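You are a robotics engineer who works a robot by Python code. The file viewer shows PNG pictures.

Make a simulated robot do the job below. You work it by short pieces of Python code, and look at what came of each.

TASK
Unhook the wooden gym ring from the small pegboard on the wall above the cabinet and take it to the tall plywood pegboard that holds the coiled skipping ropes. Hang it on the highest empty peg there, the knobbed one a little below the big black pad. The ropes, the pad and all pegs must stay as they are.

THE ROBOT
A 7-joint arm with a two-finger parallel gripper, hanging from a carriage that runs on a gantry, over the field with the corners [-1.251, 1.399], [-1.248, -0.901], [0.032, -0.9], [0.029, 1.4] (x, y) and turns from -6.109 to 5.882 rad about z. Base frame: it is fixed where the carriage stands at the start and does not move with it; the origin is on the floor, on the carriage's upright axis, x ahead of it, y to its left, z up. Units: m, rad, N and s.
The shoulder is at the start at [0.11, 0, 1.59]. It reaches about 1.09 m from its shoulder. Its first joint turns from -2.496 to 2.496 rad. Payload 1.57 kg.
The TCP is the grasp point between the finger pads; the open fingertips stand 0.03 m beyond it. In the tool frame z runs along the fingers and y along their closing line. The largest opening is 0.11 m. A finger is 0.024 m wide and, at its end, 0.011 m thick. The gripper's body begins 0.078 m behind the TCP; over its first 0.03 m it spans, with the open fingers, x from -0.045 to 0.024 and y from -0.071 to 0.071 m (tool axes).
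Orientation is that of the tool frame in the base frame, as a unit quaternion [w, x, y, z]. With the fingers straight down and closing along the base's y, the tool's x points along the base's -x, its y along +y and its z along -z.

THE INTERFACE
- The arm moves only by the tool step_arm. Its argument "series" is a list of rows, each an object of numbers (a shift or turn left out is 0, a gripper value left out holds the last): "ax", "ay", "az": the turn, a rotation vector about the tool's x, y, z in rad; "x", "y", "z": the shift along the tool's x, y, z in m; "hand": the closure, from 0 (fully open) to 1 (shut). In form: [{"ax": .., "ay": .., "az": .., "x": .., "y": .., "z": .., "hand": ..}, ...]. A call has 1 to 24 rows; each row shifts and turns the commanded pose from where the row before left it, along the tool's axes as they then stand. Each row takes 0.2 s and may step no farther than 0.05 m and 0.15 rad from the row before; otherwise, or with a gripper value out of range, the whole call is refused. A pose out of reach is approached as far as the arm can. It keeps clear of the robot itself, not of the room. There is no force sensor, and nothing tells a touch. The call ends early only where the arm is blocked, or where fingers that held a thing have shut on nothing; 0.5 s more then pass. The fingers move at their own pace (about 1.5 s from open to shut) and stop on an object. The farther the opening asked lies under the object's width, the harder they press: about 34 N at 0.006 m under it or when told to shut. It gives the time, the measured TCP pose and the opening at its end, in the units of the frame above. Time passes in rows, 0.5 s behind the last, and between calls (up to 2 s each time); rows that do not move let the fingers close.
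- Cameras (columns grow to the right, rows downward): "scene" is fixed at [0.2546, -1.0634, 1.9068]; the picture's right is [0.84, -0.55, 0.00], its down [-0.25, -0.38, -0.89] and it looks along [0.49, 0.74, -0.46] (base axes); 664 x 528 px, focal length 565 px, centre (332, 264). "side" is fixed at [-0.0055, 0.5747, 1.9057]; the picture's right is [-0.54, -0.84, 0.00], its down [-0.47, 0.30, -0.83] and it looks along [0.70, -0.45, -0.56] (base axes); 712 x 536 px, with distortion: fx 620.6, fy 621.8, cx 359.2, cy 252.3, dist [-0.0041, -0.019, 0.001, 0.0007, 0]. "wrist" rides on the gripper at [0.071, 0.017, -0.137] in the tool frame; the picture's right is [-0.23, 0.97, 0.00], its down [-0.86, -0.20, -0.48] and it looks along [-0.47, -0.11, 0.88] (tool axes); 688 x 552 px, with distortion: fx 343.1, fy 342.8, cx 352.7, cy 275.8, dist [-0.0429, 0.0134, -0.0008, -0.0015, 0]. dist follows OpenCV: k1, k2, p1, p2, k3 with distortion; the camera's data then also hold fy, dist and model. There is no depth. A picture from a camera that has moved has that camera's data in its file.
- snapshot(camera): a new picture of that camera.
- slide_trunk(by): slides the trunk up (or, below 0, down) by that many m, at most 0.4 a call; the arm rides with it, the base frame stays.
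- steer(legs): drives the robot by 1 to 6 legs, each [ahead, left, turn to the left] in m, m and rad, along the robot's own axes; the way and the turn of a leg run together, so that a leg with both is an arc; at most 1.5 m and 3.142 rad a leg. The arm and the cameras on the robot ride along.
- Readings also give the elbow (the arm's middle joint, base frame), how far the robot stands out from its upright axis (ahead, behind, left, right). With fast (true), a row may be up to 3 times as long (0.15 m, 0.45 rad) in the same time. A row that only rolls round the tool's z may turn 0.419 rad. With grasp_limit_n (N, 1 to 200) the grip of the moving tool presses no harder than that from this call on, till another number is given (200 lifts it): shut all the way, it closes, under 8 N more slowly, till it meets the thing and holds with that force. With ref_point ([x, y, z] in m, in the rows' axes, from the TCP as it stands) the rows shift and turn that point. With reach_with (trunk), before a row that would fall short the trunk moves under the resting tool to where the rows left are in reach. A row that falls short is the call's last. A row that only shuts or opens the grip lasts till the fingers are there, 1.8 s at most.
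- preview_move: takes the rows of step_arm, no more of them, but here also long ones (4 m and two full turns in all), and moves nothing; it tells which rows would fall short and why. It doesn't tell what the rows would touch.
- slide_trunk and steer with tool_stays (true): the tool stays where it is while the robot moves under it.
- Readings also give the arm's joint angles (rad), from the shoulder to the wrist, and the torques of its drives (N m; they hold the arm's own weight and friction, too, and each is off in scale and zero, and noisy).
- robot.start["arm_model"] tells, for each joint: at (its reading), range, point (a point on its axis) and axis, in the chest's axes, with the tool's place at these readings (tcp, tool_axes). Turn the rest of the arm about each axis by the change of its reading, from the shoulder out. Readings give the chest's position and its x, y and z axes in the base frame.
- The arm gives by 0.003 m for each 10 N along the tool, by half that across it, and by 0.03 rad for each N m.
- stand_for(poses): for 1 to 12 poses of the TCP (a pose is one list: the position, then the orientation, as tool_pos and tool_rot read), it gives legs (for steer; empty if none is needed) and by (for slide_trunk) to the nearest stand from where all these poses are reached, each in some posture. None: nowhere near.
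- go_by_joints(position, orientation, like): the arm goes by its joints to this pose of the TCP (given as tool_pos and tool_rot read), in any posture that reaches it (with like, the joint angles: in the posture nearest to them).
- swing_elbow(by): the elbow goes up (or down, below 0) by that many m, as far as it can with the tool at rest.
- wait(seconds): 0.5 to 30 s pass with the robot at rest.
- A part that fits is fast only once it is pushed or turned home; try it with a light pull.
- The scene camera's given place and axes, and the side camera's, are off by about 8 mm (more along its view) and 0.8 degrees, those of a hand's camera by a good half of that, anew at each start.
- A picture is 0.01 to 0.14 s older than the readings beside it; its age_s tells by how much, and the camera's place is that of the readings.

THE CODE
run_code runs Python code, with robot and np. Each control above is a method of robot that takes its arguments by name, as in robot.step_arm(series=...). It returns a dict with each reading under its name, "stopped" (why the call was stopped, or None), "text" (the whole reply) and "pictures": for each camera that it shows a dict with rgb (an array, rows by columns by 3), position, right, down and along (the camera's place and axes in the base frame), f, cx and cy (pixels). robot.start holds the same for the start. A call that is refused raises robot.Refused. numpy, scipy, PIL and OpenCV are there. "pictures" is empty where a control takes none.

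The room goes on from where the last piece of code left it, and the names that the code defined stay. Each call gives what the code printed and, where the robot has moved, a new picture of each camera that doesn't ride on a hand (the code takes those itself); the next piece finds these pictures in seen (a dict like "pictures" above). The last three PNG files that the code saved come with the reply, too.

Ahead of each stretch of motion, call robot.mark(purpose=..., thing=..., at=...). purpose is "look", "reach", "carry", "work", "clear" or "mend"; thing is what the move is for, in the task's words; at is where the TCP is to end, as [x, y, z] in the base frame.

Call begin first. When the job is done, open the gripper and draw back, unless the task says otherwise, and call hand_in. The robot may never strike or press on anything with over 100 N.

Request:
begin()

```text
The code runs in /workdir/runs/start0.
clock: 0.0
tool_pos: [0.608, 0.2486, 1.0008]
tool_rot: [0.0, 0.0, 1.0, -0.001]
gripper_width: 0.1102
joint angles: [-1.227, 0.649, 0.628, -0.22, -0.475, -0.291, 0.311]
joint torques: [-0.94, 11.59, -4.61, 3.42, 0.06, 0.01, -0.07]
elbow: [0.4617, 0.2013, 1.4313]
trunk travel left (down, up): [-0.443, 0.152]
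robot x, y, heading: [0.0004, -0.0005, 0.002]
stands out: [0.668, 0.14, 0.32, 0.1]
chest position: [-0.0005, -0.0003, 1.5053]
chest axes: [[1.0, 0.0, 0.0], [0.0, 1.0, 0.0], [0.0, 0.0, 1.0]]
at 0 s; pictures: scene, side
```

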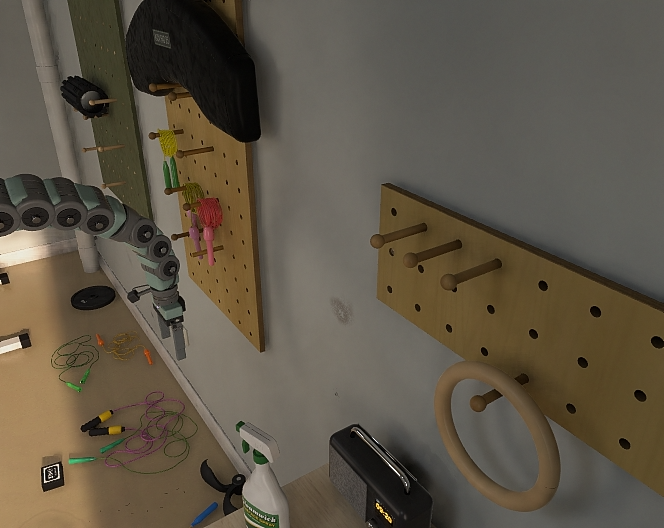

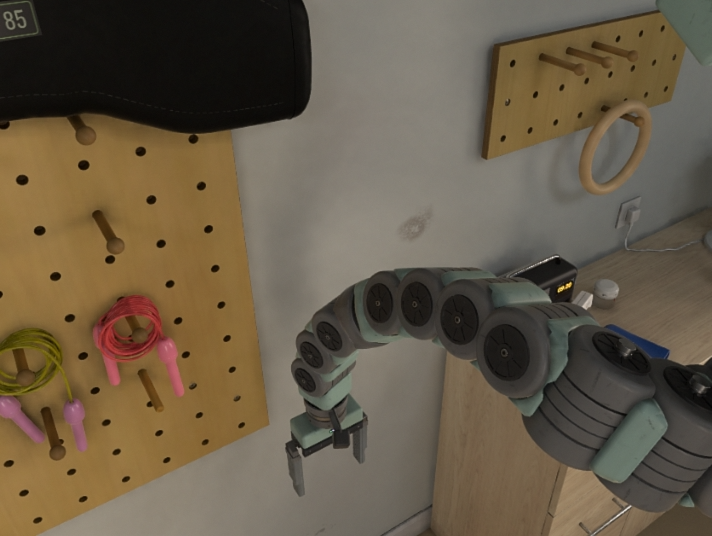

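```python
import numpy as np, cv2
from PIL import Image
s=robot.start
for k,v in s.items():
    if k not in('pictures',): print(k, v)
for c,p in s['pictures'].items():
    print(c,{k:v for k,v in p.items() if k!='rgb'})
w=robot.snapshot(camera='wrist')
print(w['text'])
pw=w['pictures']['wrist']
print({k:v for k,v in pw.items() if k!='rgb'})
Image.fromarray(pw['rgb']).save('w0.png')
for c in('scene','side'):
    im=Image.fromarray(s['pictures'][c]['rgb']); im.resize((im.width*2,im.height*2),Image.LANCZOS).save(c+'0.png')
```

```text
stopped None
text clock: 0.0
tool_pos: [0.608, 0.2486, 1.0008]
tool_rot: [0.0, 0.0, 1.0, -0.001]
gripper_width: 0.1102
joint angles: [-1.227, 0.649, 0.628, -0.22, -0.475, -0.291, 0.311]
joint torques: [-0.94, 11.59, -4.61, 3.42, 0.06, 0.01, -0.07]
elbow: [0.4617, 0.2013, 1.4313]
trunk travel left (down, up): [-0.443, 0.152]
robot x, y, heading: [0.0004, -0.0005, 0.002]
stands out: [0.668, 0.14, 0.32, 0.1]
chest position: [-0.0005, -0.0003, 1.5053]
chest axes: [[1.0, 0.0, 0.0], [0.0, 1.0, 0.0], [0.0, 0.0, 1.0]]
clock 0.0
tool_pos [0.608, 0.2486, 1.0008]
tool_rot [0.0, 0.0, 1.0, -0.001]
gripper_width 0.1102
joint angles [-1.227, 0.649, 0.628, -0.22, -0.475, -0.291, 0.311]
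joint torques [-0.94, 11.59, -4.61, 3.42, 0.06, 0.01, -0.07]
elbow [0.4617, 0.2013, 1.4313]
trunk travel left (down, up) [-0.443, 0.152]
robot x, y, heading [0.0004, -0.0005, 0.002]
stands out [0.668, 0.14, 0.32, 0.1]
chest position [-0.0005, -0.0003, 1.5053]
chest axes [[1.0, 0.0, 0.0], [0.0, 1.0, 0.0], [0.0, 0.0, 1.0]]
arm_model {'at': [-1.22644, 0.64909, 0.62797, -0.21956, -0.47403, -0.29077, 0.31032], 'range': [[-2.46091, 2.46091], [-0.41888, 0.64577], [-0.62832, 0.62832], [-0.29671, 0.64577], [-2.86234, 2.86234], [-0.68068, 0.68068], [-3.00197, 3.00197]], 'point': [[0.11, 0.0, 0.085], [0.1445, 0.0961, -0.0694], [0.2175, 0.1864, -0.0261], [0.465, 0.2028, -0.0748], [0.5125, 0.218, -0.1167], [0.6075, 0.2486, -0.2715], [0.6075, 0.2486, -0.3315]], 'axis': [[0.0, 0.0, -1.0], [2.8238, -1.0129, 0.0], [0.2484, 0.6924, -1.8598], [-0.0278, -3.7473, -1.3989], [0.7292, 0.2346, -0.6429], [0.9184, -2.856, -0.0004], [0.0003, 0.0002, -1.0]], 'slides': [False, False, False, False, False, False, False], 'tcp': [0.6076, 0.2486, -0.5045], 'tool_axes': [[-1.0, -0.0008, -0.0003], [-0.0008, 1.0, 0.0002], [0.0003, 0.0002, -1.0]]}
scene {'position': array([ 0.2546, -1.0634,  1.9068]), 'right': array([ 0.837 , -0.5472,  0.    ]), 'down': array([-0.251 , -0.3839, -0.8886]), 'along': array([ 0.4863,  0.7438, -0.4586]), 'f': 565.2, 'cx': 332.0, 'cy': 264.0, 'age_s': 0.053}
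wrist {'position': array([0.5355, 0.2642, 1.1371]), 'right': array([2.265e-01, 9.740e-01, 4.000e-04]), 'down': array([ 0.8559, -0.1992,  0.4772]), 'along': array([ 0.4649, -0.1077, -0.8788]), 'f': 343.1, 'cx': 352.7, 'cy': 275.8, 'fy': 342.8, 'dist': array([-0.0429,  0.0134, -0.0008, -0.0015,  0.    ]), 'model': 'radial', 'age_s': 0.044}
side {'position': array([-0.0055,  0.5747,  1.9057]), 'right': array([-0.5434, -0.8394,  0.    ]), 'down': array([-0.4686,  0.3034, -0.8297]), 'along': array([ 0.6965, -0.4509, -0.5582]), 'f': 620.6, 'cx': 359.2, 'cy': 252.3, 'fy': 621.8, 'dist': array([-0.0041, -0.019 ,  0.001 ,  0.0007,  0.    ]), 'model': 'radial', 'age_s': 0.05}
taken
{'position': array([0.5355, 0.2642, 1.1371]), 'right': array([2.265e-01, 9.740e-01, 4.000e-04]), 'down': array([ 0.8559, -0.1992,  0.4772]), 'along': array([ 0.4649, -0.1077, -0.8788]), 'f': 343.1, 'cx': 352.7, 'cy': 275.8, 'fy': 342.8, 'dist': array([-0.0429,  0.0134, -0.0008, -0.0015,  0.    ]), 'model': 'radial', 'age_s': 0.044}
at 0 s; pictures: w0.png, scene0.png, side0.png
```

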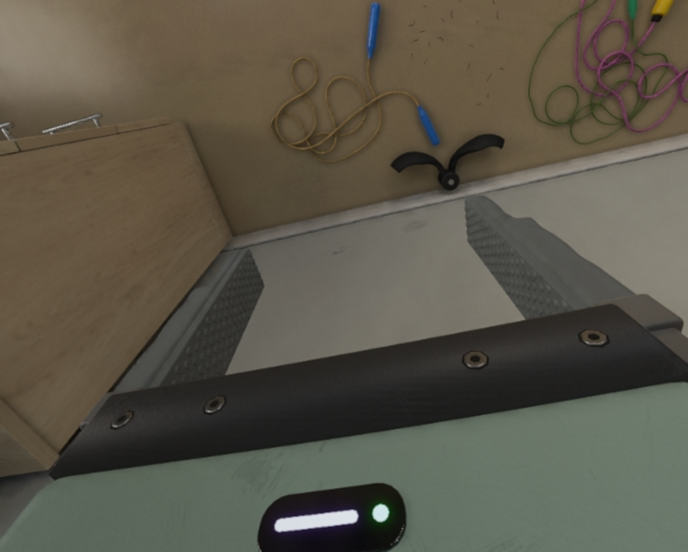

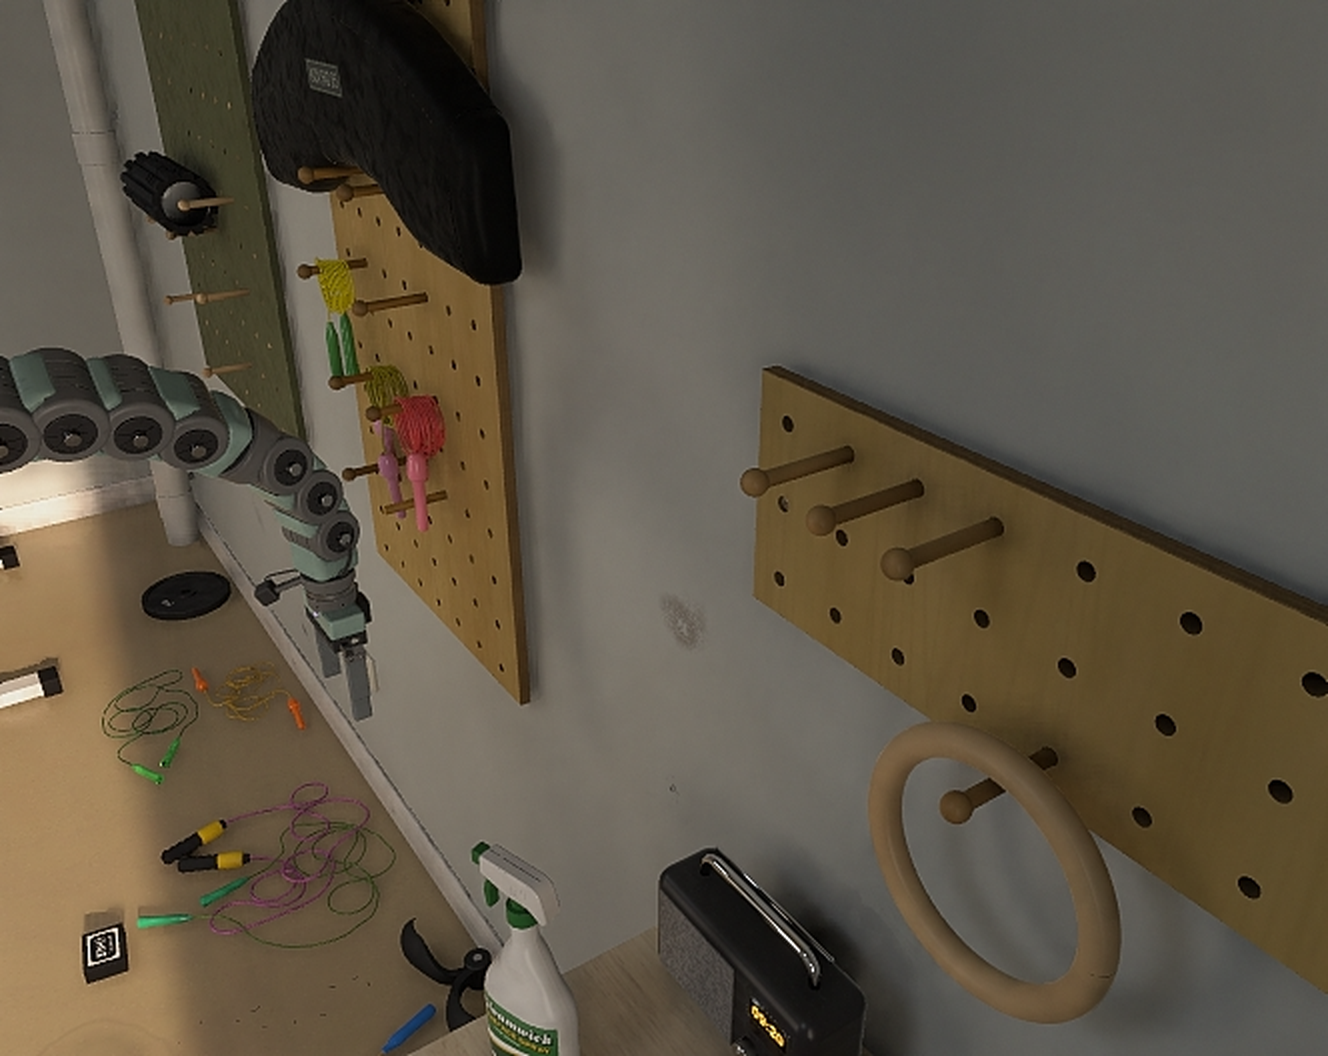

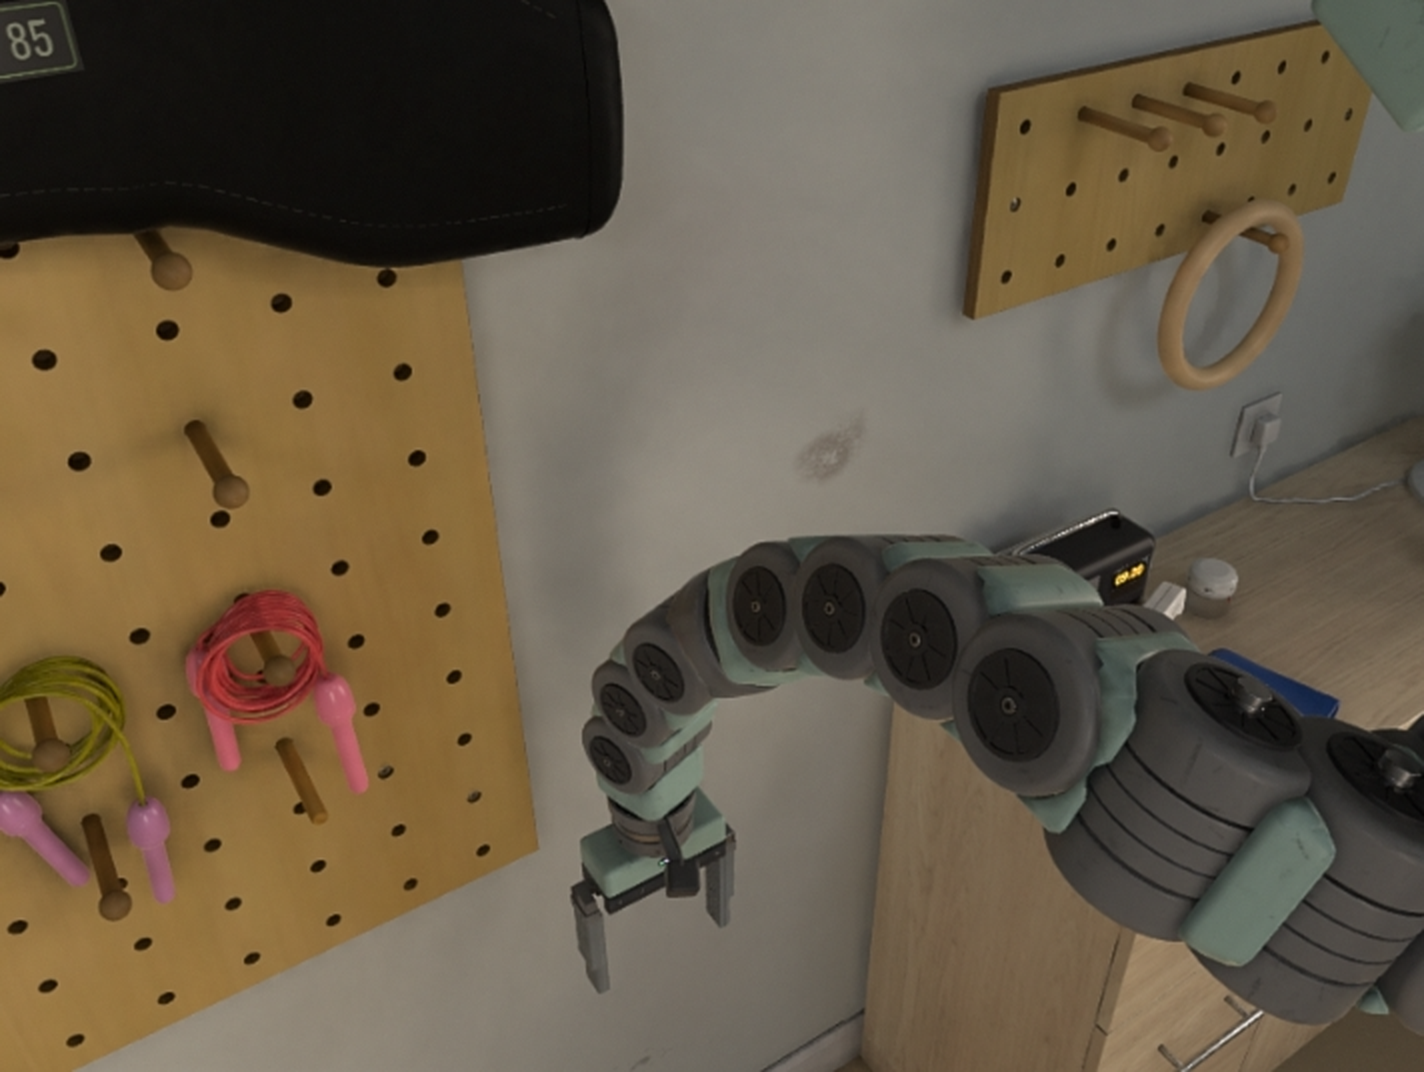

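```python
P0=s['pictures']
def crop(p,x0,y0,x1,y1,k,name,grid=10):
    im=Image.fromarray(p['rgb'] if isinstance(p,dict) else p).crop((x0,y0,x1,y1)).resize(((x1-x0)*k,(y1-y0)*k),Image.BICUBIC)
    a=np.array(im).astype(float); a=np.clip(255*(a/255)**0.75,0,255).astype(np.uint8); a=np.ascontiguousarray(a)
    if grid:
        for x in range((x0//grid+1)*grid,x1,grid):
            X=int((x-x0+.5)*k); cv2.line(a,(X,0),(X,8),(255,255,0),1)
            if x%(2*grid)==0: cv2.putText(a,str(x),(X-12,20),0,.4,(255,255,0),1)
        for y in range((y0//grid+1)*grid,y1,grid):
            Y=int((y-y0+.5)*k); cv2.line(a,(0,Y),(8,Y),(255,255,0),1)
            if y%(2*grid)==0: cv2.putText(a,str(y),(10,Y+4),0,.4,(255,255,0),1)
    Image.fromarray(a).save(name)
def K(p): return np.array([[p['f'],0,p['cx']],[0,p.get('fy',p['f']),p['cy']],[0,0,1.]])
def D(p): return np.array(p.get('dist',np.zeros(5)),float)
def RR(p): return np.array([p['right'],p['down'],p['along']],float)
def ray(p,uv):
    n=cv2.undistortPoints(np.array([[uv]],float),K(p),D(p))[0,0]
    d=RR(p).T@np.array([n[0],n[1],1]); return np.array(p['position'],float),d/np.linalg.norm(d)
def proj(p,X):
    X=np.atleast_2d(X).astype(float); c=(X-p['position'])@RR(p).T
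    return cv2.projectPoints(c,np.zeros(3),np.zeros(3),K(p),D(p))[0][:,0]
def tri(*obs):
    A=np.zeros((3,3));b=np.zeros(3);rs=[ray(p,uv) for p,uv in obs]
    for o,d in rs:
        M=np.eye(3)-np.outer(d,d);A+=M;b+=M@o
    X=np.linalg.solve(A,b)
    return X,[round(float(np.linalg.norm(np.cross(X-o,d))),4) for o,d in rs]
crop(P0['scene'],360,170,664,528,4,'a.png')
crop(P0['side'],470,0,712,210,5,'b.png')
crop(P0['scene'],130,60,290,370,4,'c.png')
```

```text
at 0 s; pictures: a.png, b.png, c.png
```

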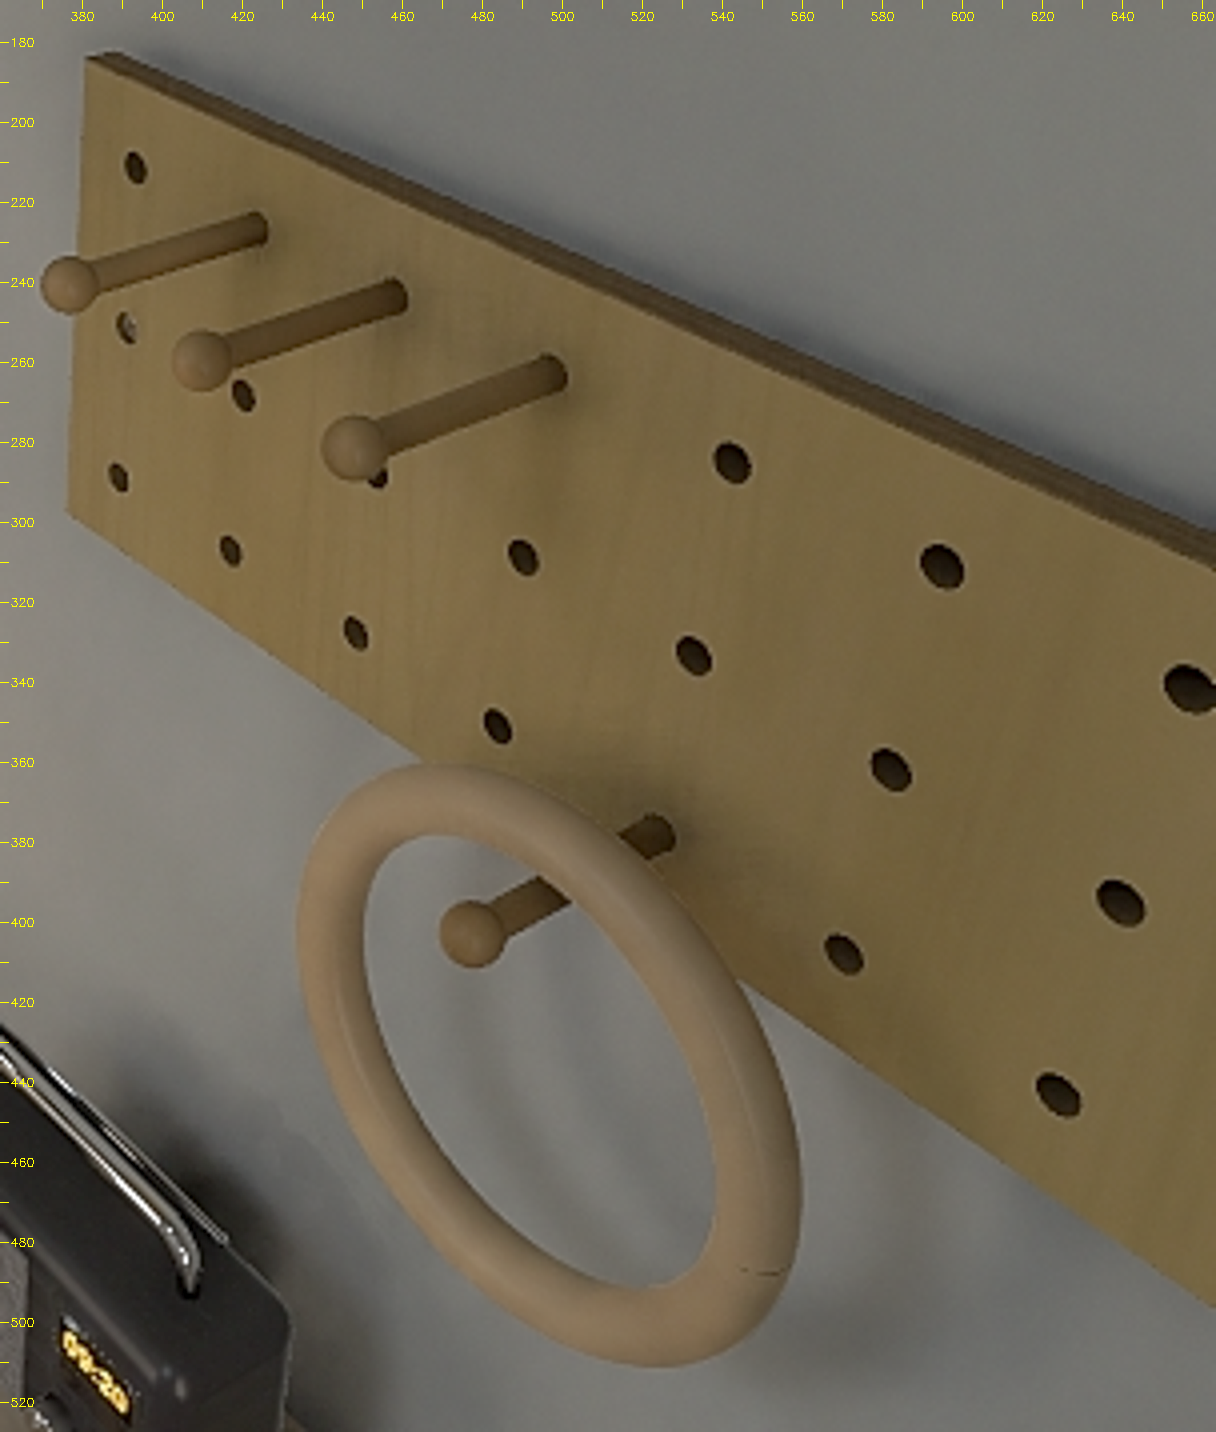

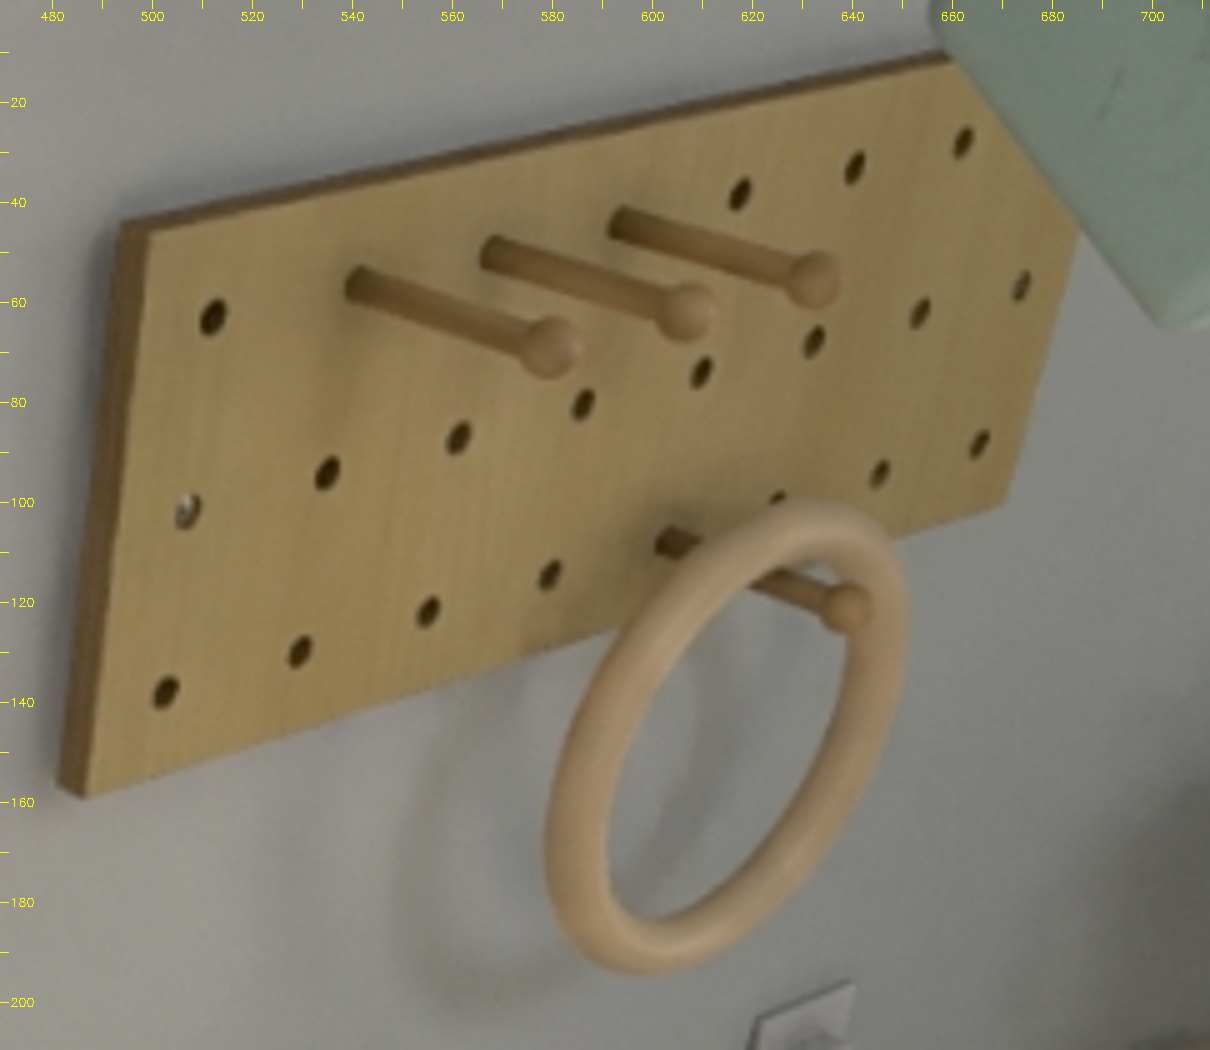

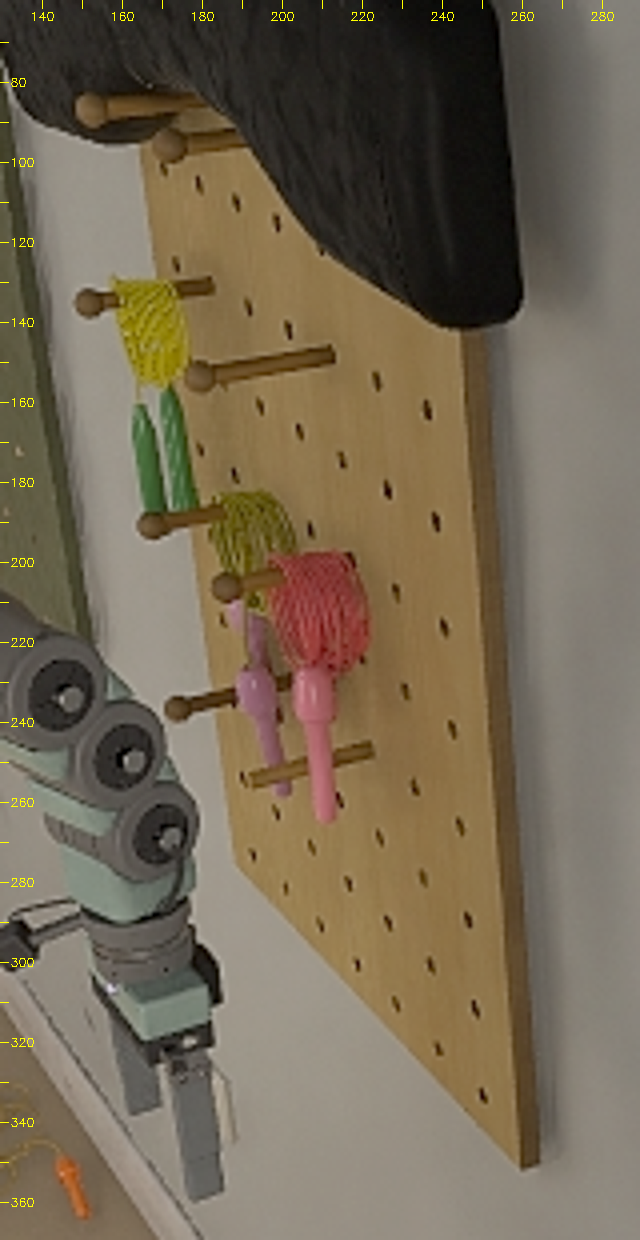

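```python
A=lambda x,y:(360+x/4-.5,170+y/4-.5)
B=lambda x,y:(470+x/5-.5,y/5-.5)
C=lambda x,y:(130+x/4-.5,60+y/4-.5)
H=lambda x,y:(x/2-.5,y/2-.5)
M={'h00':(A(135,167),B(213,317)),'h10':(A(126,327),B(188,511)),'h20':(A(119,477),B(166,692)),
'h11':(A(243,395),B(327,473)),'h21':(A(230,550),B(300,651)),'h22':(A(355,633),B(428,611)),'h13':(A(523,557),B(583,404)),'h23':(A(497,726),B(550,575)),
'h04':(A(733,462),B(740,193)),'h14':(A(694,655),B(702,372)),'h05':(A(942,566),B(855,167)),'h15':(A(891,769),B(814,341)),'h06':(A(1189,689),B(963,142)),'h16':(A(1121,902),B(920,313)),'h26':(A(1058,1094),B(880,473)),
'k1':(A(70,285),B(549,347)),'k2':(A(202,360),B(685,312)),'k3':(A(355,447),B(814,280)),'kring':(A(472,934),B(848,609)),'bring':(A(657,834),B(668,541)),
'cTL':(A(85,60),B(150,234)),'cBL':(A(67,511),B(86,798)),
'kT':(C(200,376),H(231,491)),'bT':(C(331,355),H(195,430)),'kpad':(C(170,146),H(172,270)),'kred':(C(226,588),H(280,670)),'kolive':(C(152,525),H(51,754)),'klow':(C(178,708),H(114,905)),'cBR':(C(522,1168),H(538,848)),'blow2':(C(371,749),H(285,746)),
}
X0={}
for k,(a,b) in M.items():
    X,e=tri((P0['scene'],a),(P0['side'],b));X0[k]=X;print(k,X.round(4),e)
crop(P0['side'],0,100,290,536,3,'a.png')
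crop(P0['side'],270,370,390,510,7,'b.png')
crop(P0['scene'],115,260,205,370,9,'c.png')
```

```text
h00 [ 0.856  -0.3424  1.5319] [0.0012, 0.0012]
h10 [ 0.8555 -0.3427  1.453 ] [0.0009, 0.0009]
h20 [ 0.8551 -0.3437  1.3741] [0.0006, 0.0006]
h11 [ 0.856  -0.423   1.4532] [0.0011, 0.0011]
h21 [ 0.8554 -0.4231  1.3744] [0.0005, 0.0005]
h22 [ 0.8555 -0.5031  1.3749] [0.0008, 0.0008]
h13 [ 0.8562 -0.5829  1.454 ] [0.001, 0.001]
h23 [ 0.8555 -0.5829  1.3752] [0.0004, 0.0004]
h04 [ 0.8566 -0.6629  1.5337] [0.0017, 0.0017]
h14 [ 0.8559 -0.6628  1.4548] [0.0008, 0.0008]
h05 [ 0.8558 -0.7421  1.5343] [0.0017, 0.0017]
h15 [ 0.8556 -0.7421  1.4557] [0.001, 0.001]
h06 [ 0.8553 -0.8211  1.5349] [0.0019, 0.0019]
h16 [ 0.8552 -0.821   1.4562] [0.0008, 0.0008]
h26 [ 0.8546 -0.8207  1.3781] [0.0003, 0.0003]
k1 [ 0.7582 -0.4243  1.5317] [0.0018, 0.0018]
k2 [ 0.7585 -0.504   1.5321] [0.0017, 0.0017]
k3 [ 0.7586 -0.5842  1.5324] [0.0015, 0.0015]
kring [ 0.7568 -0.6643  1.3753] [0.0001, 0.0001]
bring [ 0.8542 -0.6629  1.3756] [0.0002, 0.0002]
cTL [ 0.8567 -0.3029  1.57  ] [0.0013, 0.0013]
cBL [ 0.8555 -0.3045  1.3354] [0.0002, 0.0002]
kT [0.747  0.4731 1.4546] [0.0007, 0.0007]
bT [0.8448 0.4733 1.4539] [0.0001, 0.0001]
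kpad [0.7465 0.4741 1.6119] [0.0004, 0.0004]
kred [0.7465 0.4715 1.2965] [0.0015, 0.0015]
kolive [0.744  0.6279 1.2984] [0.0015, 0.0015]
klow [0.7446 0.6281 1.1406] [0.0017, 0.0017]
cBR [0.8489 0.2517 0.867 ] [0.0001, 0.0001]
blow2 [0.8443 0.4701 1.1389] [0.0001, 0.0001]
at 0 s; pictures: a.png, b.png, c.png
```

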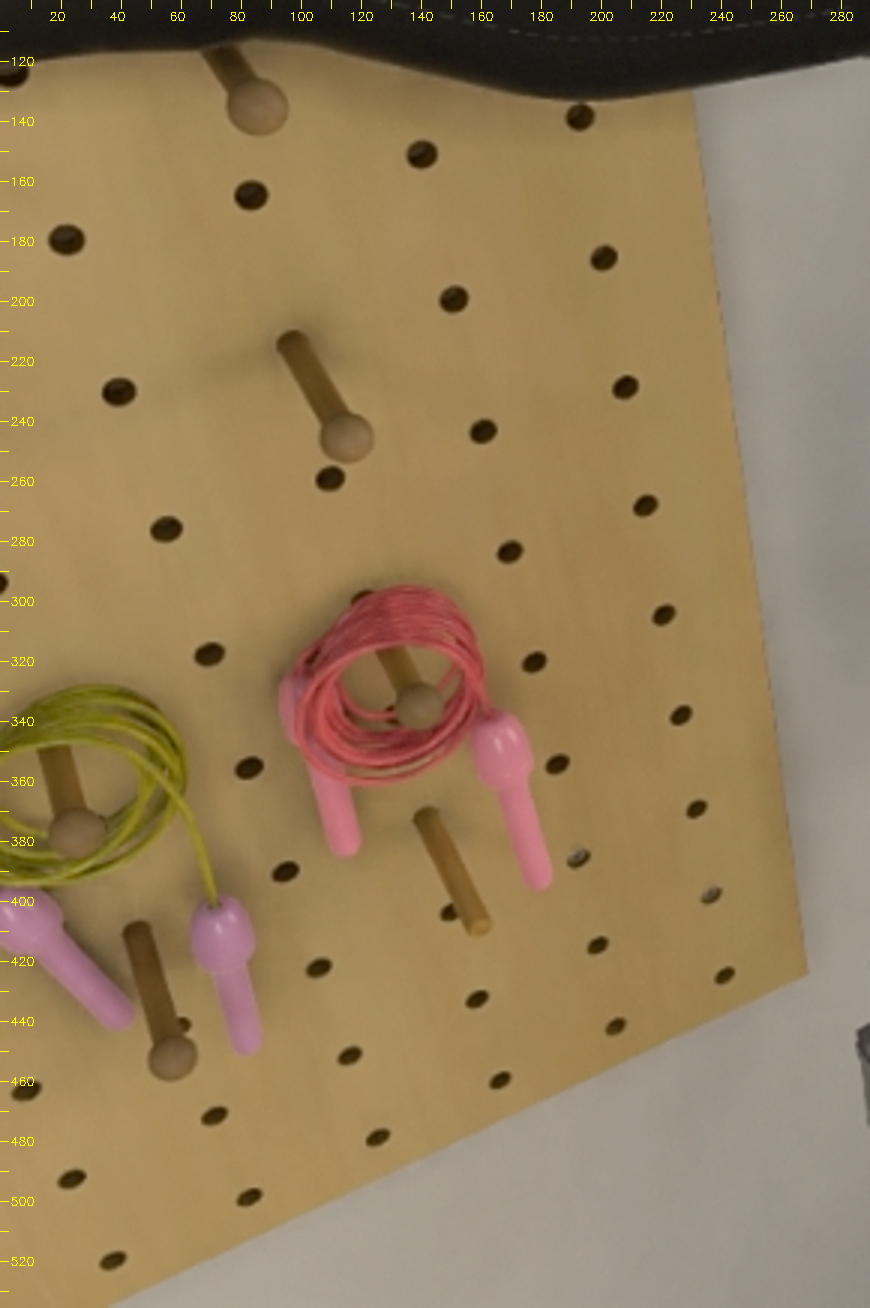

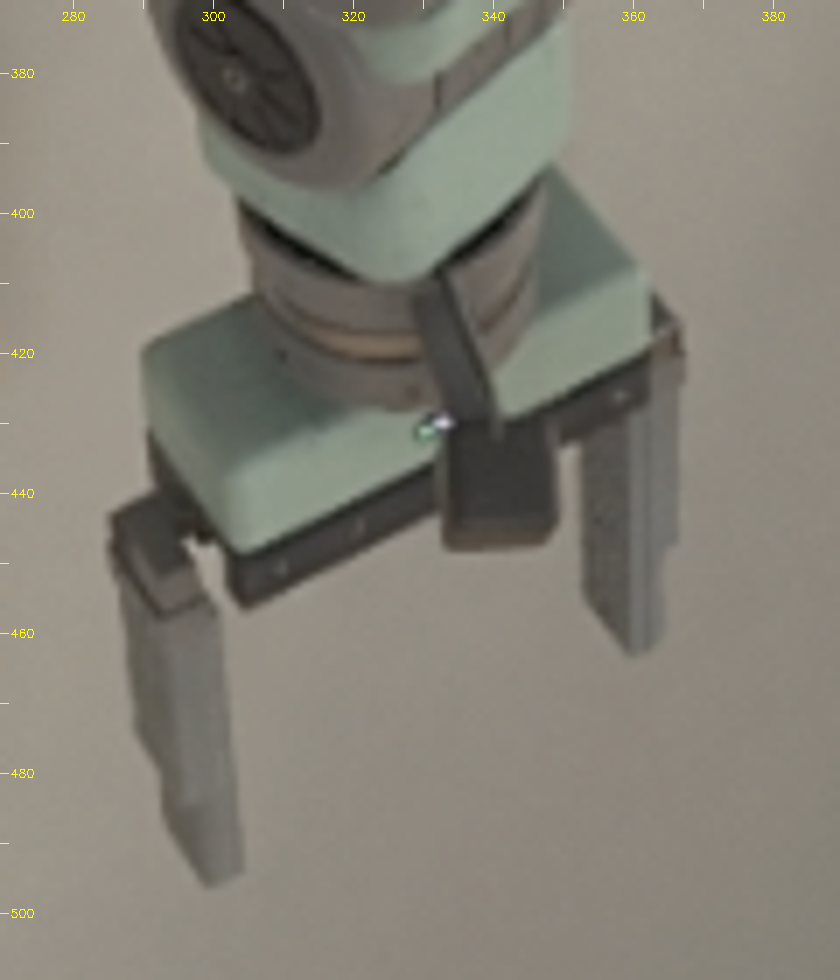

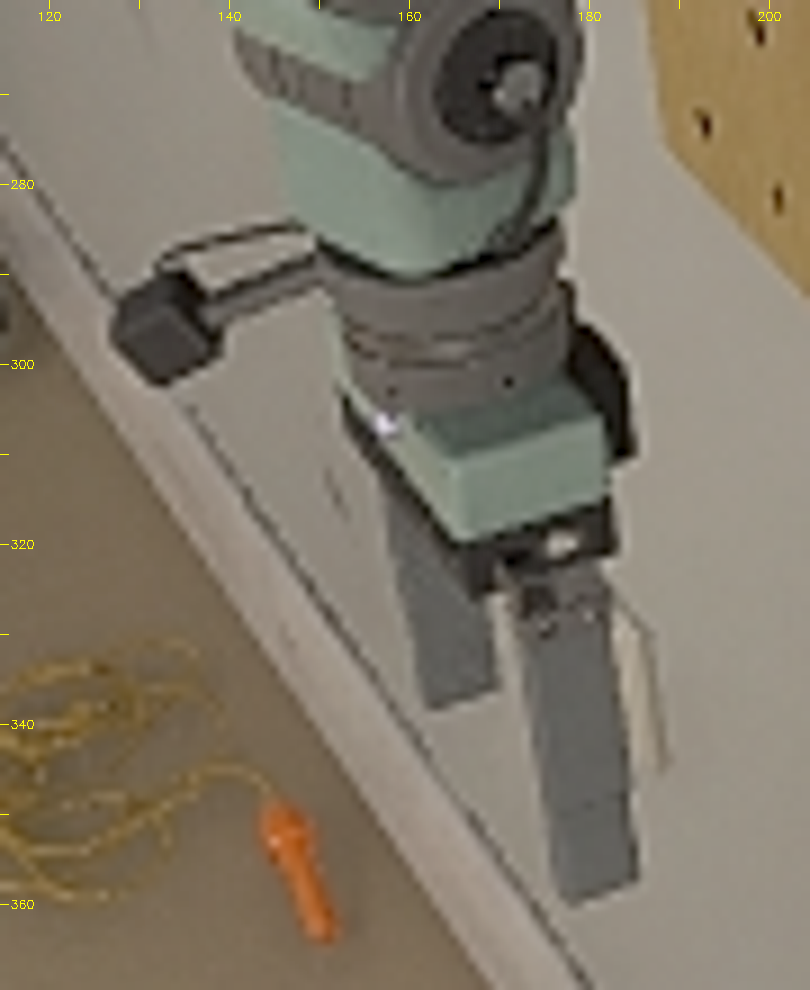

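```python
from scipy.optimize import least_squares
from scipy.spatial.transform import Rotation as Rot
E=lambda x,y:(270+x/7-.5,370+y/7-.5)
F=lambda x,y:(115+x/9-.5,260+y/9-.5)
G=lambda x,y:(x/3-.5,100+y/3-.5)
known=[('scene',F(566,908),[.596,.1826,.9708]),('scene',F(638,882),[.620,.1826,.9708]),('scene',F(428,712),[.596,.3036,.9708]),('scene',F(497,690),[.62,.3036,.9708]),
('side',E(210,888),[.596,.3146,.9708]),('side',E(243,873),[.596,.3036,.9708]),('side',E(167,826),[.62,.3146,.9708]),('side',E(633,657),[.596,.1936,.9708]),('side',E(660,645),[.596,.1826,.9708]),('side',E(585,598),[.62,.1936,.9708])]
for c,uv,X in known: print(c,np.round(uv,1),proj(P0[c],X).round(1))
# grid obs: board, row(down), col(to -y), out
gobs=[]
for k,(a,b) in M.items():
    if k[0]=='h': gobs+= [('scene',a,0,int(k[1]),int(k[2]),0),('side',b,0,int(k[1]),int(k[2]),0)]
for k,(bd,r,c) in dict(k1=(0,0,1),k2=(0,0,2),k3=(0,0,3),kring=(0,2,4),kT=(1,0,0),kpad=(1,-2,0),kred=(1,2,0),kolive=(1,2,-2),klow=(1,4,-2)).items():
    gobs+=[('scene',M[k][0],bd,r,c,1),('side',M[k][1],bd,r,c,1)]
for (x,y),r,c in [((251,195),-1,0),((67,240),-1,-1),((422,154),-1,1),((580,117),-1,2),((119,392),0,-1),((454,299),0,1),((604,258),0,2),((166,529),1,-1),((330,478),1,0),((483,431),1,1),((625,387),1,2),((209,654),2,-1),((510,552),2,1),((645,505),2,2),((249,768),3,-1),((534,662),3,1),((664,615),3,2),((285,871),4,-1),((557,764),4,1),((681,715),4,2),((319,967),5,-1),((696,809),5,2),((350,1055),6,-1),((477,998),6,0),((597,945),6,1),((378,1137),7,-1),((500,1080),7,0),((616,1026),7,1),((725,975),7,2)]:
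    gobs.append(('side',G(x,y),1,r,c,0))
for (x,y),r,c in [((377,381),0,1),((427,410),0,2),((342,460),1,0),((388,490),1,1),((436,521),1,2),((300,431),1,-1),((260,406),1,-2),((396,592),2,1),((445,627),2,2),((405,691),3,1),((453,729),3,2),((415,787),4,1),((460,826),4,2),((468,920),5,2),((476,1008),6,2),((483,1095),7,2),((438,1049),7,1),((396,1004),7,0),((357,965),7,-1)]:
    gobs.append(('scene',C(x,y),1,r,c,0))
def adj(p,d):
    q=dict(p);R=Rot.from_rotvec(d[3:]).as_matrix()
    q['position']=p['position']+d[:3]
    for k in('right','down','along'): q[k]=R@p[k]
    return q
def gp(v,bd,r,c,o):
    O=v[12+3*bd:15+3*bd];yaw=v[18];pitch=v[19+bd];L=v[21+bd]
    n=np.array([np.cos(yaw),np.sin(yaw),0]);t=np.array([np.sin(yaw),-np.cos(yaw),0])
    return O+t*c*pitch-np.array([0,0,r*pitch])-n*L*o
def res(v):
    cam={'scene':adj(P0['scene'],v[:6]),'side':adj(P0['side'],v[6:12])}
    r=[]
    for c,uv,X in known: r+=list((proj(cam[c],X)[0]-uv)/1.2)
    for c,uv,bd,rr,cc,o in gobs: r+=list((proj(cam[c],gp(v,bd,rr,cc,o))[0]-uv)/.4)
    for i in(0,6): r+=list(v[i:i+3]/.007)+list(v[i+3:i+6]/.01)
    return np.array(r)
v0=np.r_[np.zeros(12),X0['h00'],X0['bT'],0,.08,.08,.1,.1]
sol=least_squares(res,v0,loss='soft_l1');v=sol.x
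print(v.round(4),np.sqrt(np.mean(sol.fun**2)),np.abs(sol.fun).max())
print(np.sqrt(np.diag(np.linalg.inv(sol.jac.T@sol.jac))).round(4))
print('ring knob',gp(v,0,2,4,1),'target knob',gp(v,1,0,0,1)); print(sol.fun[:20].round(1))
```

```text
scene [177.4 360.4] [[184.9 363.4]]
scene [185.4 357.5] [[193.4 360.4]]
scene [162.1 338.6] [[169.9 341.6]]
scene [169.7 336.2] [[178.1 338.9]]
side [299.5 496.4] [[295.7 496.1]]
side [304.2 494.2] [[301.3 493. ]]
side [293.4 487.5] [[289.1 485.8]]
side [359.9 463.4] [[355.4 463.7]]
side [363.8 461.6] [[360.5 460.9]]
side [353.1 454.9] [[348.3 454.4]]
[-3.0000e-04 -5.0000e-03  1.6000e-03 -5.4000e-03  3.4000e-03 -1.5000e-02
  4.2000e-03 -5.0000e-03 -4.6000e-03  7.0000e-03 -3.2000e-03  3.2000e-03
  8.7220e-01 -3.4990e-01  1.5216e+00  8.7210e-01  4.7160e-01  1.4409e+00
  8.0000e-04  8.0200e-02  8.0200e-02  1.0020e-01  1.0010e-01] 0.380052640190957 1.4991572519302554
[0.0057 0.0061 0.0041 0.0009 0.0012 0.0043 0.0033 0.003  0.0041 0.0004
 0.0012 0.0043 0.0031 0.0031 0.0026 0.0021 0.0018 0.0023 0.0044 0.0004
 0.0003 0.0006 0.0006]
ring knob [ 0.77235752 -0.67091243  1.36116753] target knob [0.77200803 0.4715141  1.4408668 ]
[-0.2  0.1  0.2 -0.  -0.1  0.2  0.3  0.   0.   0.5  0.8 -0.3 -0.4 -0.7
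 -0.3  0.7  0.8 -0.2 -0.6 -0.1]
at 0 s; pictures: none, as the robot has not moved
```

```python
sol=least_squares(lambda v:np.r_[res(v),(v[19:21]-.08)/1e-4,(v[12]-v[15])/1e-3],v,loss='soft_l1');v=sol.x
print(v.round(4))
dS,dD=v[:6].copy(),v[6:12].copy()
cs,cd=adj(P0['scene'],dS),adj(P0['side'],dD)
kR,kT=gp(v,0,2,4,1),gp(v,1,0,0,1);print(kR,kT)
so=[A(*p) for p in[(435,763),(350,795),(308,860),(296,930),(310,1030),(350,1125),(420,1225),(520,1318),(600,1358),(660,1367),(740,1340),(790,1270),(802,1200),(785,1085),(740,985),(660,877),(560,800),(500,772)]]
si=[A(*p) for p in[(440,835),(390,852),(365,915),(375,1000),(420,1110),(490,1205),(570,1268),(640,1287),(695,1262),(717,1190),(703,1095),(655,995),(570,900),(500,850)]]
do=[B(*p) for p in[(820,499),(880,525),(910,610),(897,720),(850,835),(780,920),(700,966),(645,975),(580,950),(545,855),(560,750),(615,630),(700,545),(760,511)]]
di=[B(*p) for p in[(800,565),(845,660),(828,740),(785,830),(720,900),(660,922),(620,900),(607,845),(622,760),(670,660),(740,592)]]
def raycirc(o,d,c,n,Rm):
    u=np.cross(n,[0,0,1]);u/=np.linalg.norm(u);w=np.cross(n,u)
    t=np.linspace(0,2*np.pi,1441)[:,None];Pts=c+Rm*(np.cos(t)*u+np.sin(t)*w)
    return np.linalg.norm(np.cross(Pts-o,d),axis=1).min()
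def nrm(a,b): return np.array([np.cos(a)*np.cos(b),np.sin(a)*np.cos(b),np.sin(b)])
rays=[ray(cs,p) for p in so+si]+[ray(cd,p) for p in do+di]
f=lambda q:[raycirc(o,d,q[:3],nrm(q[3],q[4]),q[5])-q[6] for o,d in rays]
st=least_squares(f,[.82,-.67,1.28,0,0,.1,.014],diff_step=None);print(st.x.round(4),np.std(st.fun))
ring0=st.x.copy()
print('knob r',33/4/565*np.dot(kR-cs['position'],cs['along']),'peg r',19/4/565*np.dot(kR-cs['position'],cs['along']))
print('target knob r',27/3/620*np.dot(kT-cd['position'],cd['along']))
for k,a,b in[('radio handle end',H(815,978),H(1115,520)),('radio disp',H(768,1025),H(1128,575)),('spray top',H(550,885),H(1175,590)),('red coil top front',C(275,560),G(385,640)),('red coil top back',C(345,552),G(400,588)),('pink handle top',C(314,670),G(503,715)),('pad corner',C(500,325),H(580,238))]:
    print(k,*tri((cs,a),(cd,b)))
```

```text
[ 3.0000e-04 -1.8000e-03 -4.0000e-04 -5.5000e-03  3.4000e-03 -1.5100e-02
  5.5000e-03 -5.6000e-03 -6.5000e-03  7.0000e-03 -3.2000e-03  3.1000e-03
  8.7140e-01 -3.4860e-01  1.5206e+00  8.7140e-01  4.7110e-01  1.4400e+00
  7.0000e-04  8.0000e-02  8.0000e-02  9.9900e-02  9.9800e-02]
[ 0.77173021 -0.66879282  1.36053901] [0.77158151 0.47100037 1.43997657]
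[ 0.8127 -0.6696  1.2781 -0.013  -0.015   0.1037  0.0136] 0.001387329701088999
knob r 0.011690682133176639 peg r 0.006730998803950186
target knob r 0.012196921831003371
radio handle end [ 0.7988733  -0.51726707  1.02431093] [0.0005, 0.0005]
radio disp [ 0.75472941 -0.50342295  0.97396894] [0.0003, 0.0003]
spray top [ 0.59904747 -0.35843879  1.11866545] [0.005, 0.005]
red coil top front [0.8124147  0.4732234  1.29333375] [0.0011, 0.0011]
red coil top back [0.85854778 0.45410467 1.29256226] [0.0024, 0.0024]
pink handle top [0.81433043 0.4251921  1.21931327] [0.0004, 0.0004]
pad corner [0.85278546 0.15815476 1.52983955] [0.0062, 0.0062]
at 0 s; pictures: none, as the robot has not moved
```

```python
from scipy.ndimage import map_coordinates, gaussian_filter1d
def sil(p,q,n=120):
    c=q[:3];nn=nrm(q[3],q[4]);u=np.cross(nn,[0,0,1]);u/=np.linalg.norm(u);w=np.cross(nn,u)
    t=np.linspace(0,2*np.pi,n,endpoint=False)[:,None]
    Pc=c+q[5]*(np.cos(t)*u+np.sin(t)*w);T=-np.sin(t)*u+np.cos(t)*w
    V=Pc-p['position'];N=np.cross(V,T);N/=np.linalg.norm(N,axis=1)[:,None]
    a=np.r_[proj(p,Pc+q[6]*N),proj(p,Pc-q[6]*N)];c2=np.r_[proj(p,Pc),proj(p,Pc)]
    d=a-c2;d/=np.linalg.norm(d,axis=1)[:,None]
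    return a,d
def edges(p,a,d,w=3,thr=6):
    im=p['rgb'].astype(float);ts=np.arange(-w,w+.01,.1);out=[]
    for u,n in zip(a,d):
        pts=u+ts[:,None]*n
        if pts.min()<1 or pts[:,0].max()>im.shape[1]-2 or pts[:,1].max()>im.shape[0]-2: continue
        pr=np.stack([map_coordinates(im[...,k],[pts[:,1],pts[:,0]],order=1) for k in range(3)],1)
        g=np.linalg.norm(gaussian_filter1d(pr,6,axis=0,order=1,mode='nearest'),axis=1)*10
        i=g.argmax()
        if g[i]>thr and 3<i<len(ts)-4: out.append(pts[i])
    return np.array(out)
def avg(cam,n=6):
    ps=[robot.snapshot(camera=cam)['pictures'][cam] for _ in range(n)]
    p=dict(ps[0]);p['rgb']=np.mean([x['rgb'].astype(float) for x in ps],0).round().astype(np.uint8);return p
cs=adj(avg('scene'),dS);cd=adj(avg('side'),dD);cs0,cd0=cs,cd
q=ring0.copy()
for it in range(2):
    Es=[(p,edges(p,*sil(p,q))) for p in(cs,cd)]
    rays=[ray(p,u) for p,e in Es for u in e]
    st=least_squares(lambda q:[(raycirc(o,d,q[:3],nrm(q[3],q[4]),q[5])-q[6])/.0004 for o,d in rays],q,loss='cauchy',x_scale=.001);q=st.x
    print(q.round(4),len(rays),np.median(np.abs(st.fun))*.4)
ring0=q.copy()
def fitball(p,X,r=.012):
    V=X-p['position'];V/=np.linalg.norm(V);u=np.cross(V,[0,0,1]);u/=np.linalg.norm(u);w=np.cross(V,u)
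    t=np.linspace(0,2*np.pi,48,endpoint=False)[:,None];a=proj(p,X+r*(np.cos(t)*u+np.sin(t)*w));d=a-proj(p,X);d/=np.linalg.norm(d,axis=1)[:,None]
    e=edges(p,a,d,2.5,4);rs=[ray(p,x) for x in e]
    so=least_squares(lambda z:[(np.linalg.norm(np.cross(X+z[0]*u+z[1]*w-o,dd))-z[2])/.0003 for o,dd in rs],[0,0,r],loss='cauchy',x_scale=.001)
    return (X+so.x[0]*u+so.x[1]*w).round(4),round(so.x[2],4),len(e)
print('ring knob',fitball(cs,kR))
for c in(1,2,3):print(fitball(cs,gp(v,0,0,c,1)))
for r,c in((0,0),(2,0),(-2,0),(4,-2)): print(r,c,fitball(cd,gp(v,1,r,c,1)),fitball(cs,gp(v,1,r,c,1)))
def fitrod(p,X,x0,x1,r=.0075):
    Pc=X+np.linspace(x0,x1,20)[:,None]*np.array([1,0,0]);N=np.cross(Pc-p['position'],[1,0,0]);N/=np.linalg.norm(N,axis=1)[:,None];o_=[]
    for sg in(1,-1):
        a=proj(p,Pc+sg*r*N);d=a-proj(p,Pc);d/=np.linalg.norm(d,axis=1)[:,None];e=edges(p,a,d,2.5,3);ds=[]
        for x in e:
            o,dd=ray(p,x);m=np.cross(dd,[1,0,0]);m/=np.linalg.norm(m);ds.append(abs((X-o)@m))
        o_.append(np.median(ds))
    return np.round(o_,4),round(np.mean(o_),4)
print(fitrod(cd,kT,.03,.09),fitrod(cs,kT,.03,.09),fitrod(cs,gp(v,0,0,3,1),.03,.09))
crop(cs,165,135,245,275,8,'a.png');crop(cd,70,195,210,405,5,'b.png');crop(cs,120,0,270,150,6,'c.png')
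```

```text
[ 8.1340e-01 -6.6910e-01  1.2779e+00  7.0000e-04 -1.1000e-03  1.0380e-01
  1.3700e-02] 477 0.2449649859586275
[ 8.1340e-01 -6.6910e-01  1.2779e+00  8.0000e-04 -5.0000e-04  1.0390e-01
  1.3800e-02] 478 0.22987993771042028
ring knob (array([ 0.7717, -0.6691,  1.3603]), np.float64(0.0116), 48)
(array([ 0.7715, -0.4289,  1.5202]), np.float64(0.0118), 48)
(array([ 0.7715, -0.5089,  1.5203]), np.float64(0.0117), 47)
(array([ 0.7717, -0.589 ,  1.5203]), np.float64(0.0117), 46)
0 0 (array([0.7713, 0.4709, 1.4395]), np.float64(0.0117), 48) (array([0.7718, 0.4709, 1.4398]), np.float64(0.0117), 48)
2 0 (array([0.7713, 0.471 , 1.2796]), np.float64(0.0119), 48) (array([0.7721, 0.4708, 1.2798]), np.float64(0.0119), 48)
-2 0 (array([0.7714, 0.4709, 1.5995]), np.float64(0.0117), 48) (array([0.7717, 0.4709, 1.5996]), np.float64(0.0119), 47)
4 -2 (array([0.771 , 0.631 , 1.1195]), np.float64(0.0116), 48) (array([0.7717, 0.6307, 1.1196]), np.float64(0.0113), 48)
(array([0.0067, 0.0069]), np.float64(0.0068)) (array([0.0074, 0.0066]), np.float64(0.007)) (array([0.0071, 0.0066]), np.float64(0.0069))
at 0 s; pictures: a.png, b.png, c.png
```

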